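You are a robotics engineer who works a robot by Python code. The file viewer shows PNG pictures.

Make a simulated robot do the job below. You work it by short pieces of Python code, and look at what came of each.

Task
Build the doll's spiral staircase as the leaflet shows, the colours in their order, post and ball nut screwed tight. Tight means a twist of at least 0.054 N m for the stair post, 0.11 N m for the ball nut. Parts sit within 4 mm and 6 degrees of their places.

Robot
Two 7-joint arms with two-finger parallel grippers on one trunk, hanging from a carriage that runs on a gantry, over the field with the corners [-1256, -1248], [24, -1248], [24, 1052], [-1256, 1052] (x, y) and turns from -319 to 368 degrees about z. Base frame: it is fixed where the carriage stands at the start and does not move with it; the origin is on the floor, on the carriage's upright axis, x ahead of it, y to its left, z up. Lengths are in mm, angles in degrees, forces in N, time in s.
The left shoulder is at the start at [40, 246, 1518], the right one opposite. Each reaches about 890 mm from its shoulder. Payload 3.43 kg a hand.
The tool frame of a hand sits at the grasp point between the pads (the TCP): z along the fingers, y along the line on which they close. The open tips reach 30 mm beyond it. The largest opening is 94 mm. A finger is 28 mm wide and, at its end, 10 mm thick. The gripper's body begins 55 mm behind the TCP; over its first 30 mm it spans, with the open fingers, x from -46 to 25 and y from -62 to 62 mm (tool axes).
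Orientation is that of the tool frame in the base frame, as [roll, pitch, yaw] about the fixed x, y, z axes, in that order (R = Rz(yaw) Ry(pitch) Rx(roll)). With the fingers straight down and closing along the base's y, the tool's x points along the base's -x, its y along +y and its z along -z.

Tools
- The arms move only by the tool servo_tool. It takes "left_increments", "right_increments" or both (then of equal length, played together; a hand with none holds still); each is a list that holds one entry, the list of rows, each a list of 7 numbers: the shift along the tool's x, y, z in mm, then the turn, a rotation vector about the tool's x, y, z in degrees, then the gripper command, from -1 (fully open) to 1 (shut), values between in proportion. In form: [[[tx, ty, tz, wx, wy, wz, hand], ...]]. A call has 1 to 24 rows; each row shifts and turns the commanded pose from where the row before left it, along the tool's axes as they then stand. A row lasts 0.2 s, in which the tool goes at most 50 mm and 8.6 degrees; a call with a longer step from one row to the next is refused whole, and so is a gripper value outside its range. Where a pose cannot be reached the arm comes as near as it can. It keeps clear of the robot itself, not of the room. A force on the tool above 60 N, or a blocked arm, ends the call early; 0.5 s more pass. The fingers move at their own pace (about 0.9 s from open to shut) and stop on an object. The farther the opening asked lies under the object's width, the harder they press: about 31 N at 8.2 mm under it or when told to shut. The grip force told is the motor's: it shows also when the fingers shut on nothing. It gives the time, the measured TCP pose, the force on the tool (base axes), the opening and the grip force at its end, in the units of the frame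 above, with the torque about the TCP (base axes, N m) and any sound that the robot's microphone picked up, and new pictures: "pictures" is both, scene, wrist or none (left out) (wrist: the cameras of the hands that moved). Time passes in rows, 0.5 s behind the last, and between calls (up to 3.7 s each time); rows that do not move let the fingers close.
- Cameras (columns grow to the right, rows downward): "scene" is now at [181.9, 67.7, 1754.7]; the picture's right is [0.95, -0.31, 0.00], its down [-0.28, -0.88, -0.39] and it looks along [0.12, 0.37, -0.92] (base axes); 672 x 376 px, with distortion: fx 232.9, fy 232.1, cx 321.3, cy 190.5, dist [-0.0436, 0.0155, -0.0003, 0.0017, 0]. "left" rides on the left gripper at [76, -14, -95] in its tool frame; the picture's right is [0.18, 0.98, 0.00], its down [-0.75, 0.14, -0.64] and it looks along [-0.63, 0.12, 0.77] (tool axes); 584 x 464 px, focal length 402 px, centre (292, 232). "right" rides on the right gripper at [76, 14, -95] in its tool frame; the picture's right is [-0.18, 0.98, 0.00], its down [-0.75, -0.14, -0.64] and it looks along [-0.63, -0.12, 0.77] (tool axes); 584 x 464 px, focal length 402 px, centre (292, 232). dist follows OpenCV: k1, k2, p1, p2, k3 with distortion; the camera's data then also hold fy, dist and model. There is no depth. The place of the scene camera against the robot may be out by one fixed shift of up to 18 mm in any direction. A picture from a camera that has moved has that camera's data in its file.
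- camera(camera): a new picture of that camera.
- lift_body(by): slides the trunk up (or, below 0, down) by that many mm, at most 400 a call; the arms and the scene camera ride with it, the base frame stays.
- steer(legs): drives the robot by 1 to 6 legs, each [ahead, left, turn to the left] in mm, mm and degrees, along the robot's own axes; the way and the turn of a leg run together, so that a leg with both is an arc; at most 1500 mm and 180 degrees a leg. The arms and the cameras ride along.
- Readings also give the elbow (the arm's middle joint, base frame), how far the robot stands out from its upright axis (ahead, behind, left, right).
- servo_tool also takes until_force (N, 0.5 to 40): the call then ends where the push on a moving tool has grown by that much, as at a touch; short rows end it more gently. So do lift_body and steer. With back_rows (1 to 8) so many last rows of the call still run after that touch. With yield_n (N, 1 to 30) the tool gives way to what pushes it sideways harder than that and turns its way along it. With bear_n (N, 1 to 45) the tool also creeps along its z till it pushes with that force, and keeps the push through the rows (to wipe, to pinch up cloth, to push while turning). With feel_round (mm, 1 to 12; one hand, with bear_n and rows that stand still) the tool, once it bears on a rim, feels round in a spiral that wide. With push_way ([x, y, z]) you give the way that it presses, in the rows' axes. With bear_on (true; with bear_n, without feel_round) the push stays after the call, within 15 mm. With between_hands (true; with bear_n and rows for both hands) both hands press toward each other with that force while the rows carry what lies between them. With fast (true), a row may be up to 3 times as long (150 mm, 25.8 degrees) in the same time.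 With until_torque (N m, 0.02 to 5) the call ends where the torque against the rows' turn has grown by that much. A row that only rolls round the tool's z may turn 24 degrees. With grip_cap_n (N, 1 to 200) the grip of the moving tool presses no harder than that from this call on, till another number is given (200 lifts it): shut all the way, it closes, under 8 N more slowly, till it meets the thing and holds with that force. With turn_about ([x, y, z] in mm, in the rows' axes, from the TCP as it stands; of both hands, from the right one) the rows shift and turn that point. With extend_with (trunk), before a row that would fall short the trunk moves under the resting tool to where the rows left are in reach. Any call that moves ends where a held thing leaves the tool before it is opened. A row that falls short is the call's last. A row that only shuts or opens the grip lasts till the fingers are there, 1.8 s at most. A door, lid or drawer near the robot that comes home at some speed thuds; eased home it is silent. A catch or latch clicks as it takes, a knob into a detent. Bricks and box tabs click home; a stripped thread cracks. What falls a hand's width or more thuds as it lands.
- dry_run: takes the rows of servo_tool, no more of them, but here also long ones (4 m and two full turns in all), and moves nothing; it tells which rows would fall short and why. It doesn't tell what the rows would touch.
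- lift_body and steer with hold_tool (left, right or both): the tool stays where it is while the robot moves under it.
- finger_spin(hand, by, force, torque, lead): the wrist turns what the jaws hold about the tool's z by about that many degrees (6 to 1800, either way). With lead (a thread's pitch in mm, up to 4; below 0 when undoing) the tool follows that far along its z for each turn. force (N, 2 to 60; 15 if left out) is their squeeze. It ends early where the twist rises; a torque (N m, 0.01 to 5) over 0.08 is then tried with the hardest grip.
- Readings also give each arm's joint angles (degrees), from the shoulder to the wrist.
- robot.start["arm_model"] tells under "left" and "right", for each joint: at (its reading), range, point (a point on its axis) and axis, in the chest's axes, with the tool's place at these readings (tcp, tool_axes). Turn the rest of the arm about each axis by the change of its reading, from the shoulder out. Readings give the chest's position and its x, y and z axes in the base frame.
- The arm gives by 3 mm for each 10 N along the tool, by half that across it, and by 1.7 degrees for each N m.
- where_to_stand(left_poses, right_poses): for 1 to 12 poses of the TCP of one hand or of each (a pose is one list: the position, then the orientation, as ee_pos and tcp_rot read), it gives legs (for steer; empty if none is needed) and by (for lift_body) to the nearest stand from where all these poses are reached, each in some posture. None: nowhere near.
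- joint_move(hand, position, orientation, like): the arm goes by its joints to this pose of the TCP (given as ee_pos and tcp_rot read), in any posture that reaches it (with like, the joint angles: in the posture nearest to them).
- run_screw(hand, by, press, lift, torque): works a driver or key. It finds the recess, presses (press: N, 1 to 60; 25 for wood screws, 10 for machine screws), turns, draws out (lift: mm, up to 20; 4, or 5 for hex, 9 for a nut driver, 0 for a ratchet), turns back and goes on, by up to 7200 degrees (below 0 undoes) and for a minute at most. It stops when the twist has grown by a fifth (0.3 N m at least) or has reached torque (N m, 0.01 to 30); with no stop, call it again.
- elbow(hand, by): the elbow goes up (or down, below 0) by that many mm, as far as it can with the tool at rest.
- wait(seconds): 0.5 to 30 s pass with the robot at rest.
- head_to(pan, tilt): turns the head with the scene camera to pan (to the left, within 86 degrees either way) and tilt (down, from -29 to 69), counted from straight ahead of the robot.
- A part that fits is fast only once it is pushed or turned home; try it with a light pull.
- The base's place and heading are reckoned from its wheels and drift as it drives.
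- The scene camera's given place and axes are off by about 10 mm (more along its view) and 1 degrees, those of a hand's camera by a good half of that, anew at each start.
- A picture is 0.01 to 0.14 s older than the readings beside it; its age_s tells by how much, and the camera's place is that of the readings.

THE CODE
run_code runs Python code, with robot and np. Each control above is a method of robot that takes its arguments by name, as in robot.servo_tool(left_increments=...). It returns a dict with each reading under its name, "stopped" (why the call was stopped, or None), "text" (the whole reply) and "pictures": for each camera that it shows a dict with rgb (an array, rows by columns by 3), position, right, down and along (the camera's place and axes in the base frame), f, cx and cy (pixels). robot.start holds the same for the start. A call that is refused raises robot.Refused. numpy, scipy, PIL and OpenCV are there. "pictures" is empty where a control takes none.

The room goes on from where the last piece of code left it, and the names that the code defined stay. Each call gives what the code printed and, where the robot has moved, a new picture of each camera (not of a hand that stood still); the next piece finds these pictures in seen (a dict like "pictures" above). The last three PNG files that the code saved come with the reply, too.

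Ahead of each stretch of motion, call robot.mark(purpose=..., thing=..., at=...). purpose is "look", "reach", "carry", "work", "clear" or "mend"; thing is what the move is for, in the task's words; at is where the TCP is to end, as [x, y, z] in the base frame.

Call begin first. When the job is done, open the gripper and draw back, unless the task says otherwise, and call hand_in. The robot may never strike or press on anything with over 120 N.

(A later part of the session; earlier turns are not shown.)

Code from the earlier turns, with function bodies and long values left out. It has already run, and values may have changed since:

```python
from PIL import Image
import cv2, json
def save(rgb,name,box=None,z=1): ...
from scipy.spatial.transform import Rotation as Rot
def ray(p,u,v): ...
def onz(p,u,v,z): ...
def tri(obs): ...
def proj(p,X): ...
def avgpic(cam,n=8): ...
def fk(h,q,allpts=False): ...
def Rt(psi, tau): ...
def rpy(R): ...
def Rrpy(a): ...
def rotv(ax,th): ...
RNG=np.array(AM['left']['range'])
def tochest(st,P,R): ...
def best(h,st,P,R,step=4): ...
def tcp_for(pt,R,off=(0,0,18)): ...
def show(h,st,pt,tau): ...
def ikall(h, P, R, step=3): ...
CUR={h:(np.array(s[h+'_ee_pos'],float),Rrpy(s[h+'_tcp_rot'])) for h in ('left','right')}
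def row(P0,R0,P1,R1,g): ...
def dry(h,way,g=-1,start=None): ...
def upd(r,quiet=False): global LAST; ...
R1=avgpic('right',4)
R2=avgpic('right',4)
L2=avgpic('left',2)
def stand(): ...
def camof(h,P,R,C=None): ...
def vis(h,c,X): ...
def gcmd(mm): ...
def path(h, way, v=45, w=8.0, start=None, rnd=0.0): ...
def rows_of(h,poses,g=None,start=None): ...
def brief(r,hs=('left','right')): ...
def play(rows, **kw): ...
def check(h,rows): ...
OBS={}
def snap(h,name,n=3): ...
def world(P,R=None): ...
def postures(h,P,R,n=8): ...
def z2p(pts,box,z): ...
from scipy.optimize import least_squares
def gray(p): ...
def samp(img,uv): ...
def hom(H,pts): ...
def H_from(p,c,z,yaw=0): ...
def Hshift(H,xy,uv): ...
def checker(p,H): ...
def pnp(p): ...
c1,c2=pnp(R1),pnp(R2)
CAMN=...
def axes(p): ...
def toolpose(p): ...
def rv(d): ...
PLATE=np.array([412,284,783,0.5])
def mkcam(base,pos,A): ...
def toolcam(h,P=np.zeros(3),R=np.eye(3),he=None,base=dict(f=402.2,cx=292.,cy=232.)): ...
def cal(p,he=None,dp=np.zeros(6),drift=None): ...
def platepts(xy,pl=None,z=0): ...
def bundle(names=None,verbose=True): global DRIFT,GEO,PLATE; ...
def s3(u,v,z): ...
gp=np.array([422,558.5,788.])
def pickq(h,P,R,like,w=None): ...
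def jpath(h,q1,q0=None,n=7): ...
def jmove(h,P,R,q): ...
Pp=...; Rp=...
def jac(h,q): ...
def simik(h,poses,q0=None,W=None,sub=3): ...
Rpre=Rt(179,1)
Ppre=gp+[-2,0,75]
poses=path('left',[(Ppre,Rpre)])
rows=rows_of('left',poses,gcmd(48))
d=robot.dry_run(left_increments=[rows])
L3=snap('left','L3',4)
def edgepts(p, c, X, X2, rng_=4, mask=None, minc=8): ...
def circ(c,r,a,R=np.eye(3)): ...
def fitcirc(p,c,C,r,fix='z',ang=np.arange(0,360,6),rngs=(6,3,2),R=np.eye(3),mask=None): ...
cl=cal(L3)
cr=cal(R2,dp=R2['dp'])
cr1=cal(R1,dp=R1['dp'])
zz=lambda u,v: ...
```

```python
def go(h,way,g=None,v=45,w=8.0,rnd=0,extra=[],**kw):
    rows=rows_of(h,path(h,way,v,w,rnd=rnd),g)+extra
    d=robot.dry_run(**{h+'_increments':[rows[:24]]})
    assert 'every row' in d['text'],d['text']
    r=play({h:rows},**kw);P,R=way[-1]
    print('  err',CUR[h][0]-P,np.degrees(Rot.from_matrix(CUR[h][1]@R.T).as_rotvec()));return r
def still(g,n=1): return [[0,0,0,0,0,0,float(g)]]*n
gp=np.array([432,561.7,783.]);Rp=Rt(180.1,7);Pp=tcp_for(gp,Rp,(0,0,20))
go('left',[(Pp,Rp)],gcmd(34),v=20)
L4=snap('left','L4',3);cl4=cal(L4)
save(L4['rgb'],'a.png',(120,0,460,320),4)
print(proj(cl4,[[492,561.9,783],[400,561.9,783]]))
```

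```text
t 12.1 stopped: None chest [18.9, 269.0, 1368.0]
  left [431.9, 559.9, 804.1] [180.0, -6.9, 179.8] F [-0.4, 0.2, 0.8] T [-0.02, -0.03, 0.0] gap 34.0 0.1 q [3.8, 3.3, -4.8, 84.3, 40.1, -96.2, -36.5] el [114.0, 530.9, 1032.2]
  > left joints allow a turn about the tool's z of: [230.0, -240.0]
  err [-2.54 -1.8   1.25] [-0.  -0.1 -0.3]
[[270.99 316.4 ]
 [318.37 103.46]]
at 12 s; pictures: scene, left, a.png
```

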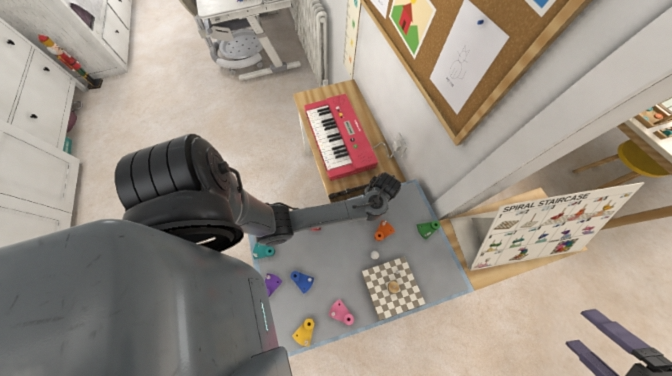

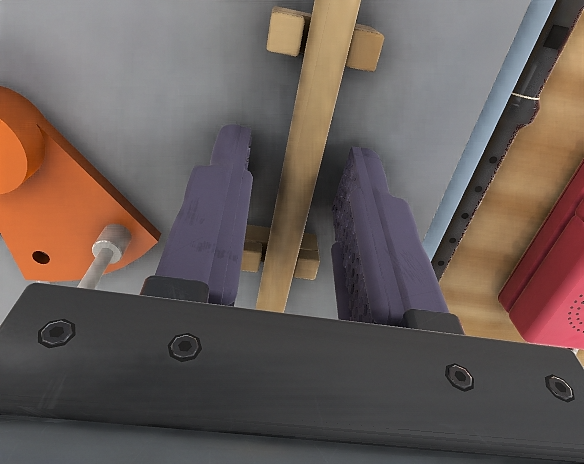

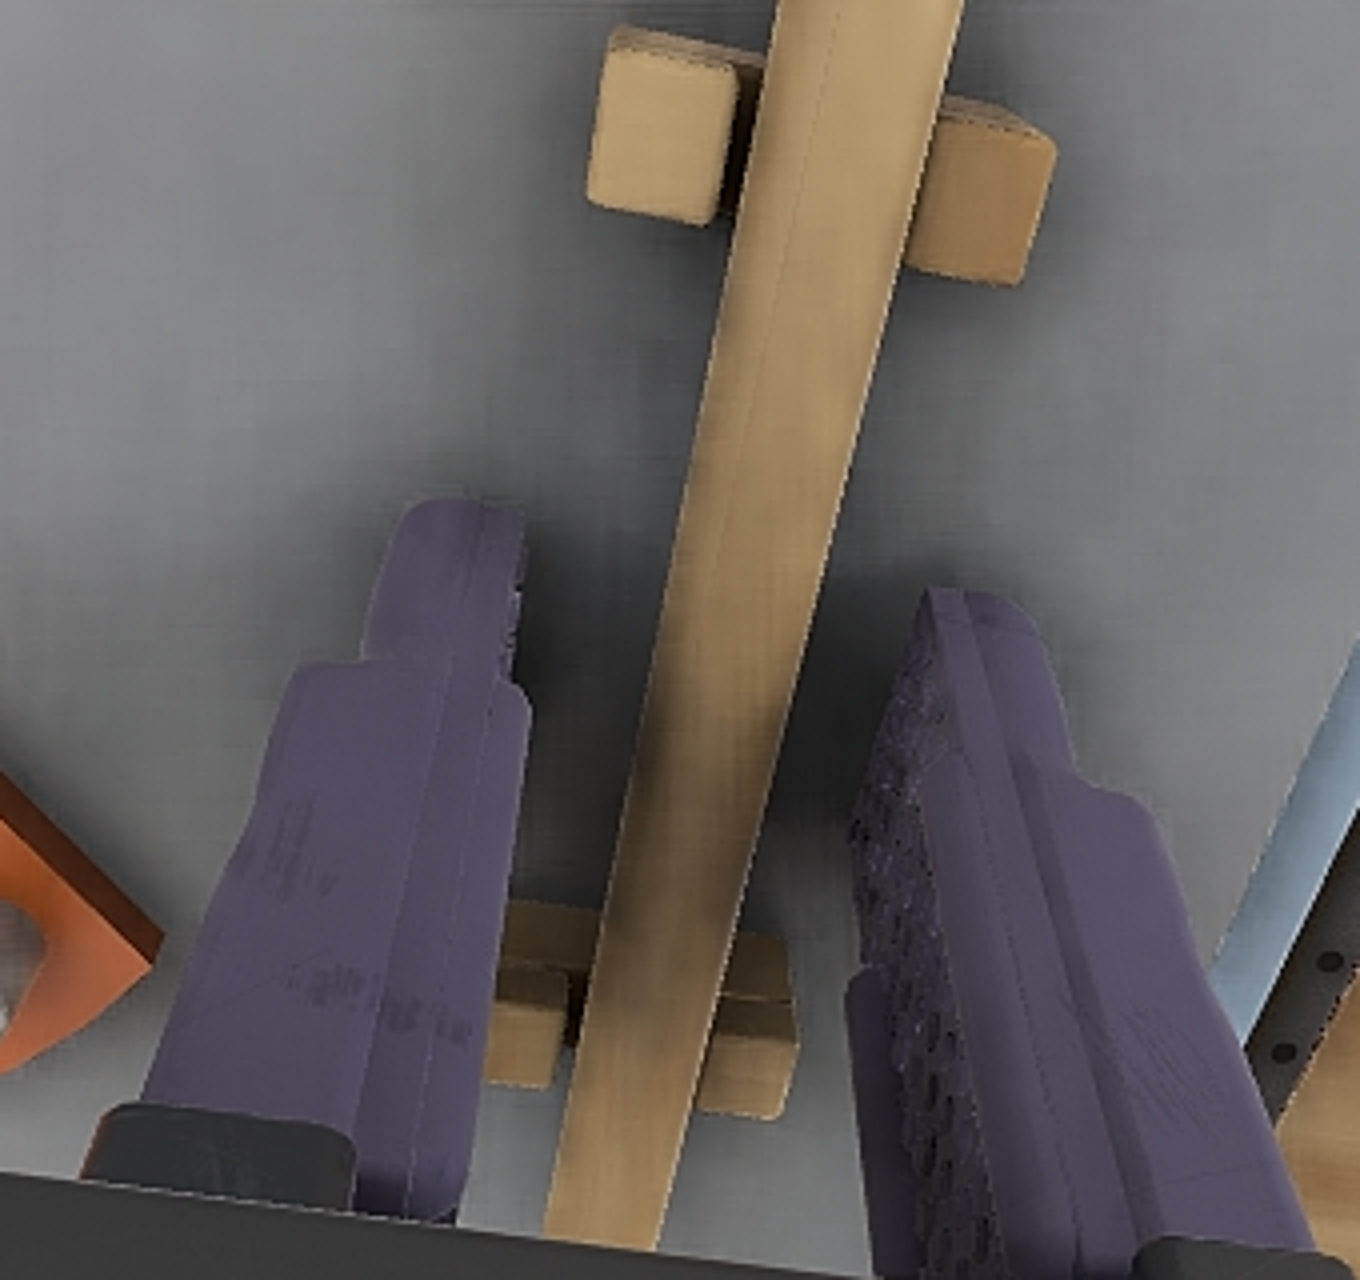

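```python
for n in ('L1','L2','L3','L4','R1','R2','R3'):
    p=OBS[n];h=p['hand'];t,M=CAMN[h];Rm=axes(p)@M.T
    Pf,Rf=fk(h,p['q']);Rz=rv([0,0,0.452])
    print(n,p['tool'][0],p['position']-Rm@t,Rz@Pf+[19,268.5,1368.2],'|',rpy(p['tool'][1]),rpy(Rm),rpy(Rz@Rf))
def cyl_edges(c,A,B,r,ts):
    d=(B-A)/np.linalg.norm(B-A);v=c['position']-A;v=v-d*(v@d);D=np.linalg.norm(v);v/=D;w=np.cross(d,v);k=r/D
    X=np.vstack([A+np.outer(ts,B-A)+r*(v*k+sg*w*np.sqrt(1-k*k)) for sg in (1,-1)]);return X,X+d
def fitmodel(views,model,x0,rngs=(8,4,2),prior=None,minc=8):
    # views: list of (p,c,mask); model(x,c)->(X,X2)
    x=np.array(x0,float)
    for rg in rngs:
        F=[edgepts(p,c,*model(x,c),rg,m,minc) for p,c,m in views]
        def res(y):
            o=[((proj(c,model(y,c)[0])-f)*n).sum(1)[ok] for (p,c,m),(f,n,ok) in zip(views,F)]
            if prior is not None: o.append(prior(y))
            return np.concatenate(o)
        o=least_squares(res,x,loss='cauchy',f_scale=rg/6);x=o.x
    return x,[int(f[2].sum()) for f in F],round(float(np.median(np.abs(o.fun))),2)
mod=lambda x,c:cyl_edges(c,np.array([380,x[0],783.]),np.array([480,x[1],783.]),x[2],np.linspace(0,1,40))
for p in (L3,L4):
    x,n,e=fitmodel([(p,cal(p),None)],mod,[561.9,561.9,5.9]);P,R=p['tp'];print(x,n,e,R.T@(np.array([380,x[0],783])-P),R.T@(np.array([480,x[1],783])-P))
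print(tri([(cl,*zz(616,127)),(cl4,*zz(588,202))]),tri([(cl,*zz(918,185)),(cl4,*zz(1020,286))]),tri([(cl,*zz(758,812)),(cl4,*zz(780,1117))]),tri([(cl,105,187),(cl4,40.5,257.5)]))
```

```text
L1 [ 216.7 1004.8 1071.6] [ 216.5  1005.08 1071.36] [ 216.08 1006.61  920.97] | [ 180.     0.  -179.6] [ 180.      0.11 -179.64] [-179.98    0.01 -179.48]
L2 [ 217.1 1005.5  921. ] [ 215.62 1005.63  921.74] [ 215.43 1006.83  921.31] | [ 180.     0.  -179.6] [ 179.87    0.08 -179.55] [ 179.93   -0.05 -179.49]
L3 [422.4 559.8 862.7] [422.41 559.21 863.5 ] [422.2  560.29 863.87] | [179.9  -1.  179.4] [179.86  -0.94 179.22] [179.82  -1.02 179.21]
L4 [431.9 559.9 804.1] [431.4  559.77 803.42] [431.76 560.98 802.94] | [180.   -6.9 179.8] [179.93  -6.85 179.86] [179.94  -6.93 179.77]
R1 [ 408.   315.8 1082.3] [ 408.62  316.22 1081.69] [408.24 315.73 931.35] | [-180.     0.1 -179.5] [-180.      0.07 -179.54] [-179.98    0.01 -179.56]
R2 [408.7 315.7 931.3] [408.36 315.13 932.25] [408.01 315.2  930.82] | [-180.     0.1 -179.4] [-179.96    0.03 -179.55] [-179.97   -0.05 -179.56]
R3 [ 685.    86.2 1075.9] [ 685.99   85.96 1075.53] [ 685.09   86.7  1076.38] | [131.    3.  172.7] [130.94   3.14 172.76] [130.85   3.09 172.71]
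[562.   561.89   6.06] [80] 0.1 [41.03  1.78 80.79] [-58.95   2.87  79.1 ]
[560.77 560.57   6.13] [79] 0.08 [48.78  0.81 26.77] [-50.5    0.92  14.8 ]
(array([386.5 , 544.83, 791.26]), [0.8, 0.8]) (array([388.79, 577.45, 779.04]), [0.4, 0.4]) (array([470.06, 576.92, 780.58]), [0.5, 0.5]) (array([478.07, 469.51, 780.77]), [0.5, 0.5])
at 12 s; pictures: none, as the robot has not moved
```

```python
CMD={}
# commanded pose of the left hand: sum of the rows sent
P_,R_=L2['tp'] if 'tp' in L2 else toolpose(L2)
CMD['left']=(np.array([431.8,560.1,803.5]),Rrpy([180,-6.95,179.78]));CMD['right']=(np.array([685.3,85.8,1075.6]),Rrpy([130.95,3.05,172.65]))
Rg=CMD['left'][1];dpost=Rg.T@np.array([-1.,0,0]);print(dpost)
stud=platepts([[0,0,26.]])[0]
Rq=Rt(135,-83.05);print(Rq@dpost)
Pq=tcp_for(stud+[0,0,77+10],Rq,(0,0,20.8));print(Pq)
way=[(CMD['left'][0]+[0,.8,25],Rg),(np.array([425,530,875.]),Rt(172,-22)),(np.array([405,400,910.]),Rt(148,-63)),(Pq,Rq)]
poses=path('left',way,start=CMD['left'],rnd=0.6);rows=rows_of('left',poses,1,start=CMD['left']);check('left',rows)
for (P,R),a in zip(poses,simik('left',poses)): print(P+R@([0,0,20.8]+77*dpost),P+R@[100,-14,-100],a[0],a[1])
for psi in (180,225,270,315):
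    print(psi);postures('right',np.array([413,282,950.]),Rt(psi,0),10)
```

```text
[ 0.99 -0.    0.12]
[-0. -0. -1.]
[398.31 297.   897.18]
dry 14 every row is in reach
[352.82 558.5  807.21] [337.52 545.53 938.63] [  1.53   5.07  -6.68  91.96  41.12 -98.74 -36.11] [  80.06  272.51 -336.86]
[354.89 553.23 810.51] [323.23 542.17 939.15] [ -2.64   2.17  -4.54  98.81  41.1  -93.55 -39.69] [  55.56  256.5  -339.74]
[358.29 547.51 813.03] [310.27 538.93 936.69] [ -6.68  -3.31  -0.75 104.84  39.49 -86.98 -44.93] [  31.72  226.2  -339.56]
[362.86 541.42 816.21] [299.34 535.85 932.87] [-10.06 -12.32   5.43 110.17  34.5  -79.72 -51.6 ] [  12.73  176.79 -331.98]
[367.46 529.24 817.88] [290.48 529.6  926.27] [-14.18 -20.64  13.85 114.78   8.9  -74.   -41.14] [  -8.88  133.75 -317.39]
[371.66 509.75 817.58] [283.71 519.32 916.81] [-17.65 -20.32  18.69 116.44 -22.86 -67.65 -17.47] [ -29.12  137.97 -315.08]
[376.45 489.2  817.94] [279.26 508.4  906.59] [-19.73 -21.72  21.03 117.04 -35.2  -60.19 -12.06] [ -40.15  131.26 -310.05]
[381.74 467.94 819.2 ] [277.14 496.85 895.99] [-21.91 -21.96  21.55 116.99 -42.36 -52.12 -10.03] [ -51.87  130.17 -306.38]
[387.39 445.97 821.43] [277.34 484.52 885.28] [-23.81 -21.97  21.48 116.27 -47.06 -43.96 -10.33] [ -61.93  130.05 -303.13]
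[393.24 423.31 824.69] [279.8  471.26 874.75] [-25.21 -21.84  21.19 114.86 -50.75 -35.98 -11.98] [ -69.34  130.67 -300.78]
[398.97 396.18 826.43] [284.57 453.63 862.29] [-25.87 -21.54  20.51 112.16 -53.88 -28.28 -14.43] [ -72.9   132.03 -299.98]
[404.07 359.6  823.17] [291.48 426.91 844.8 ] [-25.4  -21.14  19.26 107.19 -56.68 -20.96 -17.51] [ -70.43  133.63 -301.5 ]
[408.66 321.08 819.92] [299.92 397.24 826.99] [-23.96 -20.38  17.75 100.97 -59.45 -14.   -21.2 ] [ -63.1   137.12 -305.35]
[412.7  282.19 817.66] [309.67 365.85 810.01] [-21.58 -19.24  15.94  93.63 -62.24  -7.3  -25.53] [ -50.72  142.63 -311.15]
180
[  99.27   -2.51 -130.28   97.91  -48.62    4.06 -171.  ] [ 376.28 -207.53   34.4 ]
[ 105.56   -8.39 -138.72   99.23  -37.75    8.15 -165.  ] [ 366.3  -176.37   66.47]
[ 110.74  -14.66 -146.14  100.2   -27.06   11.   -159.  ] [ 351.61 -143.57   90.18]
[  15.33    0.67  -48.99   99.76   32.39 -112.71   18.  ] [ 149.42 -226.53 -321.57]
[  12.51   -1.16  -44.42  100.55   21.75 -111.77   24.  ] [ 135.08 -217.41 -325.42]
[   9.05   -4.4   -37.85  101.16    5.86 -111.09   33.  ] [ 117.32 -201.07 -328.25]
[   7.23   -6.89  -33.55  101.17   -4.73 -111.07   39.  ] [ 107.96 -188.36 -328.33]
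[   5.21  -11.16  -27.13  100.62  -20.61 -111.69   48.  ] [  97.69 -166.61 -325.73]
[   4.33  -14.39  -22.76   99.86  -31.25 -112.59   54.  ] [  93.33 -150.29 -322.06]
[   3.69  -19.93  -15.75   98.07  -47.45 -114.88   63.  ] [  90.38 -122.73 -313.02]
225
[  18.62    2.26  -53.83   98.62   43.16 -114.14  -33.  ] [ 165.9  -234.32 -315.87]
[  13.86   -0.22  -46.68  100.2    27.06 -112.18  -24.  ] [ 141.99 -222.14 -323.7 ]
[  10.1    -3.25  -40.01  101.03   11.15 -111.23  -15.  ] [ 122.74 -206.88 -327.68]
[   7.23   -6.89  -33.55  101.17   -4.73 -111.07   -6.  ] [ 107.96 -188.36 -328.33]
[   5.21  -11.16  -27.13  100.62  -20.61 -111.69    3.  ] [  97.69 -166.61 -325.73]
[   4.02  -16.13  -20.5    99.35  -36.61 -113.21   12.  ] [  91.87 -141.55 -319.57]
[ 75.33   8.61 -99.63  92.41 -78.75 -14.98 129.  ] [ 367.21 -266.4   -91.04]
[  91.49    2.8  -120.22   96.18  -59.86   -1.62  138.  ] [ 380.01 -235.72   -6.9 ]
[ 102.58   -5.39 -134.66   98.62  -43.16    6.28  147.  ] [ 371.96 -192.22   51.52]
[ 110.74  -14.66 -146.14  100.2   -27.06   11.    156.  ] [ 351.61 -143.57   90.18]
270
[  18.62    2.26  -53.83   98.62   43.16 -114.14  -78.  ] [ 165.9  -234.32 -315.87]
[  13.86   -0.22  -46.68  100.2    27.06 -112.18  -69.  ] [ 141.99 -222.14 -323.7 ]
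[  10.1    -3.25  -40.01  101.03   11.15 -111.23  -60.  ] [ 122.74 -206.88 -327.68]
[   7.23   -6.89  -33.55  101.17   -4.73 -111.07  -51.  ] [ 107.96 -188.36 -328.33]
[   5.21  -11.16  -27.13  100.62  -20.61 -111.69  -42.  ] [  97.69 -166.61 -325.73]
[   4.02  -16.13  -20.5    99.35  -36.61 -113.21  -33.  ] [  91.87 -141.55 -319.57]
[ 75.33   8.61 -99.63  92.41 -78.75 -14.98  84.  ] [ 367.21 -266.4   -91.04]
[  91.49    2.8  -120.22   96.18  -59.86   -1.62   93.  ] [ 380.01 -235.72   -6.9 ]
[ 102.58   -5.39 -134.66   98.62  -43.16    6.28  102.  ] [ 371.96 -192.22   51.52]
[ 110.74  -14.66 -146.14  100.2   -27.06   11.    111.  ] [ 351.61 -143.57   90.18]
315
[  18.62    2.26  -53.83   98.62   43.16 -114.14 -123.  ] [ 165.9  -234.32 -315.87]
[  13.86   -0.22  -46.68  100.2    27.06 -112.18 -114.  ] [ 141.99 -222.14 -323.7 ]
[  10.1    -3.25  -40.01  101.03   11.15 -111.23 -105.  ] [ 122.74 -206.88 -327.68]
[   7.23   -6.89  -33.55  101.17   -4.73 -111.07  -96.  ] [ 107.96 -188.36 -328.33]
[   5.21  -11.16  -27.13  100.62  -20.61 -111.69  -87.  ] [  97.69 -166.61 -325.73]
[   4.02  -16.13  -20.5    99.35  -36.61 -113.21  -78.  ] [  91.87 -141.55 -319.57]
[ 75.33   8.61 -99.63  92.41 -78.75 -14.98  39.  ] [ 367.21 -266.4   -91.04]
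[  91.49    2.8  -120.22   96.18  -59.86   -1.62   48.  ] [ 380.01 -235.72   -6.9 ]
[ 102.58   -5.39 -134.66   98.62  -43.16    6.28   57.  ] [ 371.96 -192.22   51.52]
[ 110.74  -14.66 -146.14  100.2   -27.06   11.     66.  ] [ 351.61 -143.57   90.18]
at 12 s; pictures: scene
```

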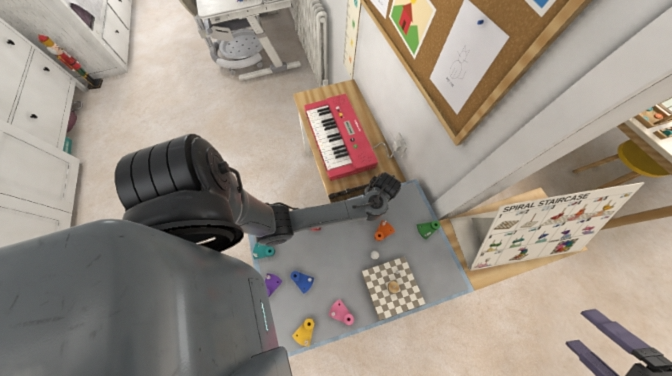

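```python
def advance(h,rows):
    P,R=CMD[h]
    for r_ in rows: P=P+R@np.array(r_[:3]);R=R@rv(r_[3:6])
    CMD[h]=(P,R)
def run(rows,dryrun=True,**kw):
    if dryrun:
        d=robot.dry_run(**{h+'_increments':[v[:24]+still(v[-1][6],min(24,max(map(len,rows.values())))-len(v[:24]))] for h,v in rows.items()})
        assert 'every row' in d['text'],d['text']
    r=play(rows,**kw)
    for h,v in rows.items():
        advance(h,v);print('  err',h,CUR[h][0]-CMD[h][0],np.degrees(Rot.from_matrix(CUR[h][1]@CMD[h][1].T).as_rotvec()))
    return r
def mk(h,way,g=None,v=45,w=8.0,rnd=0,start=None):
    st=start or CMD[h];return rows_of(h,path(h,way,v,w,start=st,rnd=rnd),g,start=st)
def go(h,way,g=None,v=45,w=8.0,rnd=0,extra=[],**kw):
    return run({h:mk(h,way,g,v,w,rnd)+extra},**kw)
def jmove(h,P,R,q):
    r=upd(robot.joint_move(hand=h,position=[float(v) for v in P],orientation=rpy(R).tolist(),like=[float(v) for v in q]),True);brief(r,[h])
    CMD[h]=(np.array(P,float),R);print('  err',h,CUR[h][0]-CMD[h][0],np.degrees(Rot.from_matrix(CUR[h][1]@CMD[h][1].T).as_rotvec()));return r
run({'left':[[0,0.8,0,0,0,0,1.0]]+still(1)})
L5=snap('left','L5',3)
print(LAST['left_finger_gap'])
assert 7<LAST['left_finger_gap']<13
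robot.mark(purpose='carry',thing='stair post',at=[394,291,885])
P,R=CMD['left']
go('left',[(P+[0,0,22],R),(np.array([428,548,872.]),Rt(178,-8))],v=30)
L6=snap('left','L6',3)
```

```text
t 13.2 stopped: None chest [19.0, 268.7, 1368.0]
  left [433.5, 559.9, 803.8] [-179.7, -6.8, 179.9] F [0.4, -0.8, -0.3] T [-0.03, 0.02, -0.01] gap 10.8 31.0 q [4.0, 3.1, -4.2, 84.2, 39.9, -96.3, -36.8] el [113.4, 533.7, 1035.3]
  > left joints allow a turn about the tool's z of: [230.0, -240.0]
  err left [ 1.7 -1.   0.3] [-0.3  -0.15  0.16]
10.8
t 14.3 stopped: None chest [19.0, 268.9, 1368.0]
  left [427.4, 549.2, 871.4] [180.0, 8.3, 177.8] F [-1.0, -0.1, -0.4] T [-0.02, 0.01, 0.01] gap 10.8 30.8 q [-5.4, 2.8, -5.1, 105.8, 41.7, -92.8, -38.6] el [55.6, 529.2, 1027.8]
  > left joints allow a turn about the tool's z of: [220.0, -240.0]
  err left [-0.6  1.2 -0.6] [-0.01 -0.3  -0.2 ]
at 14 s; pictures: scene, left
```

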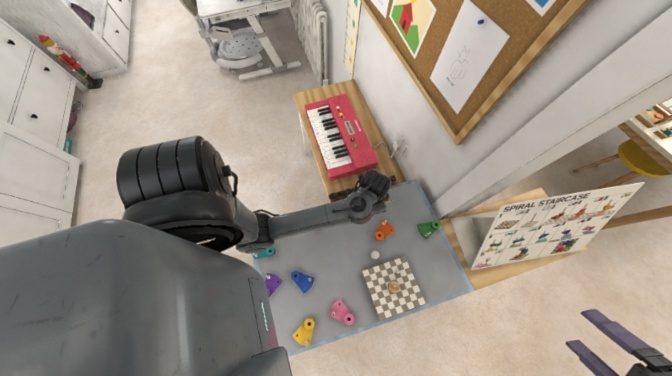

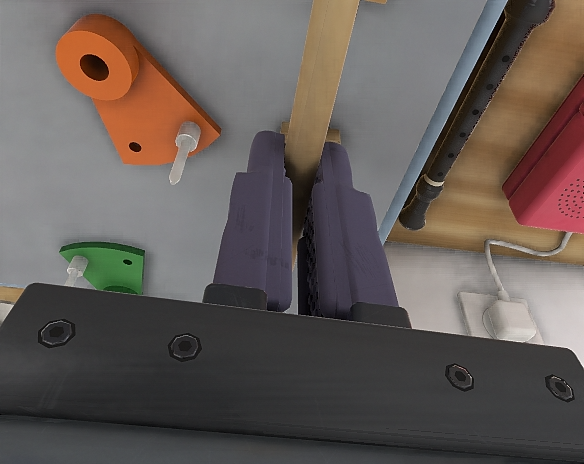

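```python
save(L6['rgb'],'a.png',(40,0,240,200),6)
tc=toolcam('left',base=L6)
modp=lambda x,c:cyl_edges(c,np.array([18,x[0],20.9+18*.122]),np.array([55,x[1],20.9+55*.122]),x[2],np.linspace(0,1,30))
for p in (L4,L5,L6): print(fitmodel([(p,tc,None)],modp,[0,0,6]))
c6=cal(L6)
print('hub',tri([(cl,65.5,104),(c6,94.5,67)]),tri([(c6,94.5,67),(cr,*z2p([698,343],(404,0),5))]))
print('pin tip',tri([(c6,174,182),(cr1,*z2p([541,224],(384,0),4))]))
Rq=Rt(155,-83.05);Pq=tcp_for(stud+[0,0,77+8],Rq,(0,0,20.9));print(Pq)
postures('left',Pq,Rq,8)
qq,E=pickq('left',Pq,Rq,[-3,27,-60,105,35,-22,15]);print(qq,E)
q0=np.array(LAST['left_joint angles'])
for t in np.linspace(0,1,11):
    P,R=world(*fk('left',q0+(qq-q0)*t));print(P+R@([0,0,20.8]+77*dpost),P+R@[100,-14,-100])
```

```text
(array([0.86, 0.8 , 6.12]), [59], 0.06)
(array([0.44, 0.4 , 6.13]), [59], 0.08)
(array([0.48, 0.54, 6.1 ]), [59], 0.09)
hub (array([425.15, 467.21, 802.42]), [0.5, 0.5]) (array([435.84, 457.94, 783.3 ]), [0.4, 0.4])
pin tip (array([470.49, 497.12, 813.87]), [0.2, 0.2])
[394.11 291.17 895.19]
[-32.49 -22.28   3.19  97.54 -35.83   4.82 -30.  ] [-102.39  119.34 -281.77]
[-32.1  -10.81  -8.97  98.76 -21.02   8.53 -21.  ] [-110.18  177.84 -297.56]
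[-29.42  -0.13 -20.46  99.34  -6.22  10.22 -12.  ] [-100.84  234.46 -309.5 ]
[-24.55   9.6  -32.48  99.29   8.58  10.08  -3.  ] [ -75.92  286.16 -317.38]
[-14.18  20.55 -51.08  98.24  28.31   6.98   9.  ] [ -20.73  342.32 -320.68]
[ -2.9   26.37 -68.3   96.69  43.17   2.13  18.  ] [  35.54  370.61 -316.65]
[ 11.62  28.78 -89.29  94.41  58.34  -5.58  27.  ] [ 103.23  381.89 -305.54]
[  34.57   22.71 -124.14   89.68   80.83  -23.31   39.  ] [ 208.56  353.08 -275.55]
[ -4.32  25.86 -66.21  96.9   41.51   2.79  17.  ] [  28.71  368.2  -317.42]
[355.99 552.1  830.87] [313.88 539.89 956.38]
[385.36 547.86 821.88] [328.21 523.15 939.34]
[413.69 538.3  815.58] [340.85 505.68 921.91]
[439.54 522.76 811.66] [351.35 487.12 904.54]
[461.25 500.92 809.69] [359.   467.11 887.63]
[477.04 472.93 809.16] [362.86 445.42 871.46]
[485.1  439.45 809.59] [361.83 422.08 856.23]
[483.81 401.7  810.58] [354.72 397.47 842.08]
[471.8  361.41 811.88] [340.44 372.35 829.17]
[448.16 320.75 813.5 ] [318.09 347.9  817.7 ]
[412.59 282.23 815.67] [287.16 325.61 808.02]
at 14 s; pictures: a.png
```

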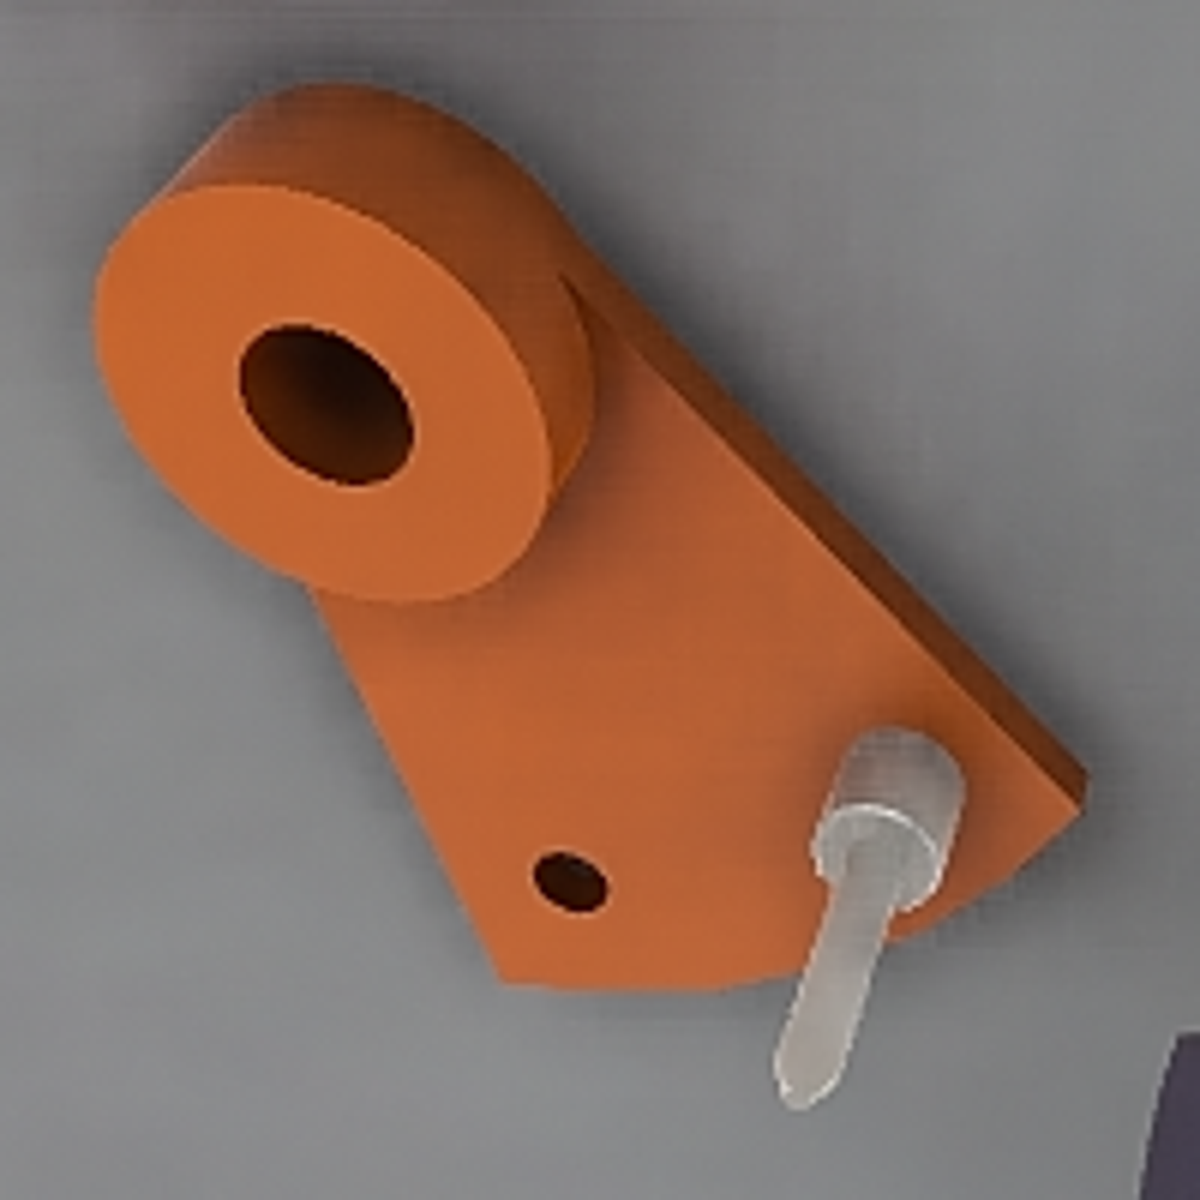

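```python
def postpose(bottom,R): return (np.array(bottom,float)-R@(np.array([0,0,20.9])+78*dpost),R)
way=[postpose([385,420,848],Rt(166,-50)),postpose([408,310,838],Rt(156,-80)),postpose(stud+[0,0,7],Rq)]
rl=mk('left',way,1,v=36,w=7,rnd=0.7);check('left',rl)
A=(np.array([390,195,955.]),Rt(255,0))
rr=mk('right',[A],gcmd(60),v=30,w=7);check('right',rr)
for (P,R),a in zip(path('right',[A],30,7,start=CMD['right']),simik('right',path('right',[A],30,7,start=CMD['right']))): print(P,*a)
```

```text
dry 12 every row is in reach
dry 14 every row is in reach
[ 664.21   93.6  1066.99] [ 66.15  27.47 -49.81  45.19 -80.91   9.56  98.29] [ 333.18 -381.28 -107.53] 2.0784802130472397e-12
[ 643.11  101.4  1058.37] [ 64.13  28.99 -50.33  52.23 -81.87   7.21  97.29] [ 325.87 -389.34 -116.43] 4.823324033076557e-13
[ 622.02  109.2  1049.76] [ 62.51  30.19 -51.26  58.6  -82.76   4.92  96.21] [ 319.71 -395.49 -123.45] 3.06111178766429e-13
[ 600.93  117.   1041.14] [ 61.82  31.57 -54.01  64.88 -82.76   3.67  95.6 ] [ 314.8  -402.04 -126.36] 1.7053025658242404e-13
[ 579.84  124.8  1032.53] [ 61.44  32.66 -56.83  70.69 -82.76   2.07  94.95] [ 311.14 -406.98 -128.05] 1.8198773652309366e-13
[ 558.74  132.6  1023.91] [ 61.37  33.44 -59.8   76.12 -82.76   0.19  94.34] [ 308.76 -410.37 -128.76] 2.3437142008433856e-13
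[ 537.65  140.4  1015.3 ] [ 61.59  33.92 -62.98  81.23 -82.76  -1.96  93.84] [ 307.72 -412.16 -128.63] 2.3437142008433856e-13
[ 516.56  148.2  1006.69] [ 62.1   34.07 -66.43  86.03 -82.77  -4.31  93.51] [ 308.11 -412.23 -127.74] 3.1424952435793304e-13
[495.46 156.   998.07] [ 62.93  33.83 -70.23  90.51 -82.77  -6.84  93.41] [ 310.04 -410.36 -126.09] 1.7053025658242404e-13
[474.37 163.8  989.46] [ 64.06  33.15 -74.41  94.66 -82.78  -9.49  93.58] [ 313.6  -406.24 -123.67] 2.0147363782652157e-13
[453.28 171.6  980.84] [ 65.51  31.95 -78.99  98.46 -82.79 -12.22  94.08] [ 318.88 -399.44 -120.44] 2.3437142008433856e-13
[432.19 179.4  972.23] [ 67.23  30.13 -83.99 101.87 -82.8  -14.95  94.97] [ 325.87 -389.38 -116.37] 1.2789769243681803e-13
[411.09 187.2  963.61] [ 69.19  27.58 -89.37 104.84 -82.81 -17.59  96.3 ] [ 334.4  -375.34 -111.44] 1.7112135109858138e-13
[390. 195. 955.] [ 71.31  24.17 -95.07 107.35 -82.82 -20.05  98.12] [ 344.04 -356.48 -105.67] 2.0495186137532011e-13
at 14 s; pictures: scene
```

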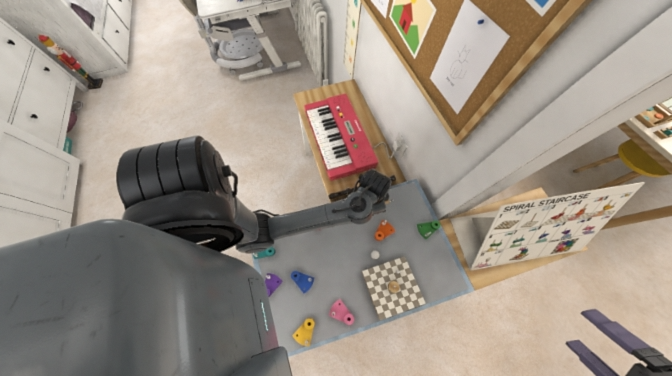

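```python
way=[postpose([385,420,848],Rt(166,-50)),postpose([408,310,840],Rt(156,-80)),postpose(stud+[0,0,9],Rq)]
rl=mk('left',way,1,v=32,w=6.3,rnd=0.7)
robot.mark(purpose='carry',thing='stair post',at=[394,291,885])
run({'left':rl,'right':rr})
R4=snap('right','R4',6);L7=snap('left','L7',2);S4=snap('scene','S4',3)
save(R4['rgb'],'a.png',(200,80,400,300),6)
```

```text
t 18.5 stopped: None chest [18.9, 268.8, 1367.6]
  left [394.6, 291.6, 895.8] [-177.3, 83.2, 157.5] F [-0.2, 0.5, -0.5] T [0.0, -0.02, -0.01] gap 10.8 31.3 q [-30.3, -2.9, -17.0, 99.4, -10.8, 9.9, -14.0] el [-88.0, 485.1, 1060.5]
  right [389.6, 195.9, 954.4] [-179.9, -0.1, -105.0] F [-0.1, 0.1, 0.1] T [0.01, -0.02, 0.02] gap 59.9 0.0 q [83.2, 21.4, -109.8, 108.9, -70.8, -13.2, 101.8] el [384.2, -71.6, 1317.6]
  > left joints allow a turn about the tool's z of: [190.0, -30.0]
  > right joints allow a turn about the tool's z of: [70.0, -290.0]
  err left [ 0.36  0.16 -1.39] [-0.36 -0.01 -0.18]
  err right [-0.4  0.9 -0.6] [-0.12 -0.07  0.  ]
at 19 s; pictures: scene, right, left, a.png
```

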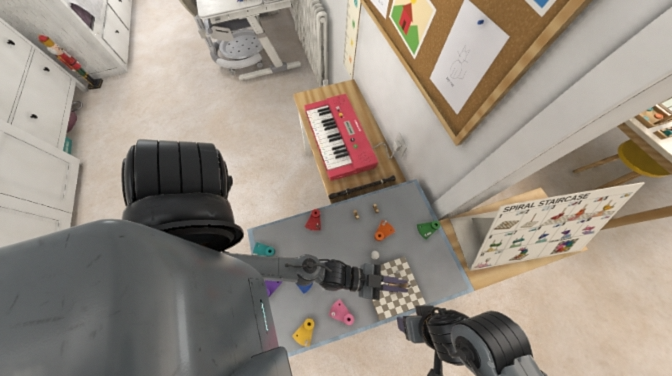

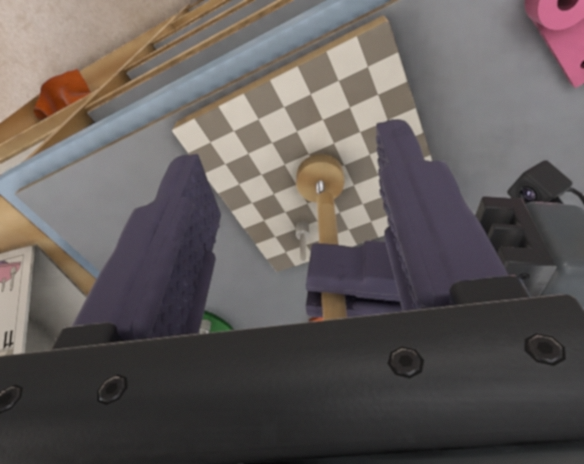

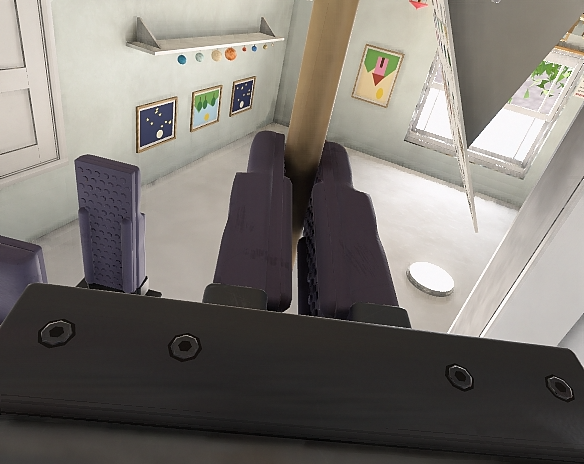

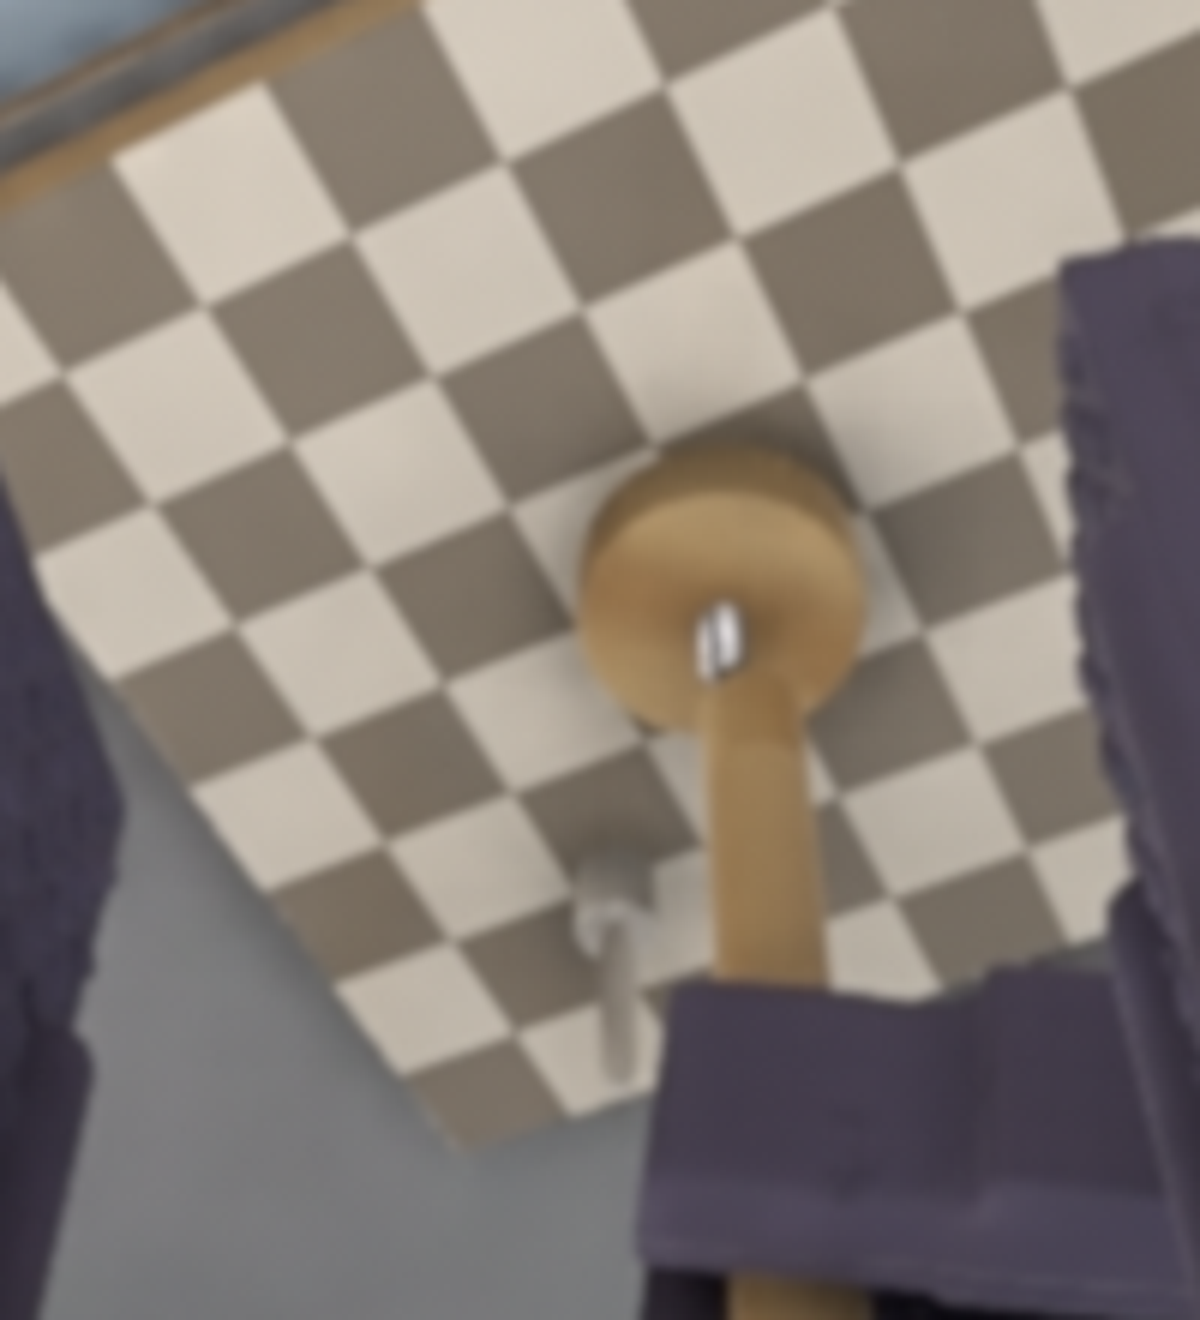

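```python
def autochk(p,search=8):
    c=cal(p);H0=H_from(c,PLATE[:2],PLATE[2],PLATE[3]);g=gray(p);bs=None
    cen=np.array([(i*20.+10,j*20.+10) for i in range(-4,4) for j in range(-4,4)]);sg=np.array([(-1)**(i+j+1) for i in range(-4,4) for j in range(-4,4)],float)
    pts=np.vstack([cen+d for d in ([7,7],[-7,7],[7,-7],[-7,-7])]);sg=np.tile(sg,4)
    for dx in range(-search,search+1,2):
        for dy in range(-search,search+1,2):
            v=samp(g,hom(H0,pts+[dx,dy]));sc=(v*sg).sum()
            if bs is None or sc>bs[0]: bs=(sc,dx,dy)
    return checker(p,H0@np.array([[1,0,bs[1]],[0,1,bs[2]],[0,0,1.]]))
def plate_from(p):
    c=cal(p);cc=pnp(p);A=axes(c)@axes(cc).T
    return c['position']-A@cc['position'],rpy(A),round(cc['rms'],3)
print(autochk(R4),plate_from(R4),plate_from(R2),plate_from(R1))
c4=pnp(R4)
for p,c in ((R1,c1),(R2,c2),(R4,c4)): print(fitcirc(p,c,[0,0,12.],16,rngs=(3,2,1.5)))
print('stud',tri([(c4,*z2p([718,668],(200,80),6)),(c2,*z2p([325,455],(190,30),7))]))
print('pin',tri([(c4,*z2p([620,1075],(200,80),6)),(c2,*z2p([888,876],(190,30),7))]))
for y in (-2,0,2):
    print(fitmodel([(R4,c4,None)],lambda x,c:cyl_edges(c,np.array([x[0],y,45.]),np.array([x[1],y,135.]),x[2],np.r_[np.linspace(0,.5,25),np.linspace(.95,1.0,4)]),[-3,-3,6]))
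P,R=toolpose(L7);print(P,P+R@(np.array([0,0,20.9])+78*dpost),R@dpost)
bundle()
```

```text
(27, np.float64(0.07250876001909538)) (array([411.44, 283.82, 781.46]), array([-0.02,  0.12,  0.86]), np.float64(0.074)) (array([412.85, 281.71, 781.25]), array([-0.01,  0.03,  0.92]), np.float64(0.067)) (array([413.08, 283.31, 782.33]), array([ 0.08, -0.16,  0.95]), np.float64(0.063))
(array([-0.  , -0.01, 12.  , 17.9 ]), 53, 0.24)
(array([-0.07, -0.1 , 12.  , 17.82]), 54, 0.14)
(array([-0.14, -0.5 , 12.  , 17.81]), 46, 0.21)
stud (array([ 0.6 ,  0.1 , 20.96]), [0.5, 0.5])
pin (array([33.68, 39.41, 41.19]), [0.8, 0.8])
(array([-3.88, -2.93,  5.69]), [48], 0.16)
(array([-3.09, -2.21,  5.76]), [44], 0.12)
(array([-2.27, -2.13,  5.86]), [44], 0.19)
[395.68 291.07 896.17] [414.39 281.52 815.7 ] [-0.   -0.01 -1.  ]
cost 112.19865096917836 430
L [ 0.67 -1.59  0.39 -0.01 -0.32 -0.36] [0.45 0.35 0.48 0.1  0.25 0.17]
R [-1.61  1.64  3.43  0.7   0.24  0.17] [0.39 0.26 0.4  0.05 0.06 0.13]
S [ -1.54  -8.75 -18.94   0.38  -1.51   0.06]
plate [411.73 282.56 781.55   0.78] [0.38 0.31 0.47 0.13] drift [ 0.89  0.88 -0.02] geo [ 24.94  21.19 -61.74  24.94  38.65 -61.76  14.45 -12.81]
  S3 [ 0.08  0.01  0.03  0.   -0.02 -0.01]
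  S0 [-0.08 -0.   -0.02 -0.    0.02  0.01]
  R0 [ 0.09  0.01  0.09  0.   -0.01 -0.01]
  R1 [-0.24 -0.46 -0.55 -0.02  0.03 -0.02]
  R2 [-0.11  0.77  0.3   0.03 -0.01 -0.01]
  R4 [ 0.26 -0.34  0.15  0.   -0.03  0.04]
[array([-0.2,  0.1, -0.1,  0.2,  0.2, -0.2, -0.2, -0.3]), array([ 0. ,  0.8,  0.3, -0.3,  0.8,  0.4, -0.4,  0.6]), array([-0.2,  0.5,  0.1, -0.4, -0. ,  0.4, -0.2, -0.2]), array([ 0.9,  0.1,  0.9,  0.4, -0.2, -0.1, -0.3,  0. ])]
at 19 s; pictures: none, as the robot has not moved
```

```python
def overlay(p,c,Xs,name,box,z,col=(255,0,0)):
    im=Image.fromarray(np.clip(p['rgb'],0,255).astype(np.uint8)).crop(box);im=np.array(im.resize((int(im.width*z),int(im.height*z)),Image.BICUBIC))
    for uv in proj(c,Xs):
        q=(uv+.5-box[:2])*z-.5
        if np.abs(q).max()<5000: cv2.circle(im,(int(round(q[0])),int(round(q[1]))),2,col,-1)
    Image.fromarray(im).save(name)
def tips(P,R,gap): return np.array([P+R@[x,y*gap/2,30] for x in (14,-13) for y in (1,-1)])
PL,RL=toolpose(L7);PR,RR=toolpose(R4)
c4w=cal(R4,dp=R4['dp'])
overlay(R4,c4w,np.vstack([tips(PL,RL,10.8),tips(PL,RL,30.8),cal(L7)['position']]),'a.png',(280,150,584,330),5)
overlay(L7,cal(L7),tips(PR,RR,59.9),'b.png',(0,140,180,300),6)
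overlay(S4,cal(S4),np.vstack([tips(PL,RL,10.8),platepts([[0,0,z] for z in (12,175,189)])]),'c.png',(360,255,430,325),14)
```

```text
at 19 s; pictures: a.png, b.png, c.png
```

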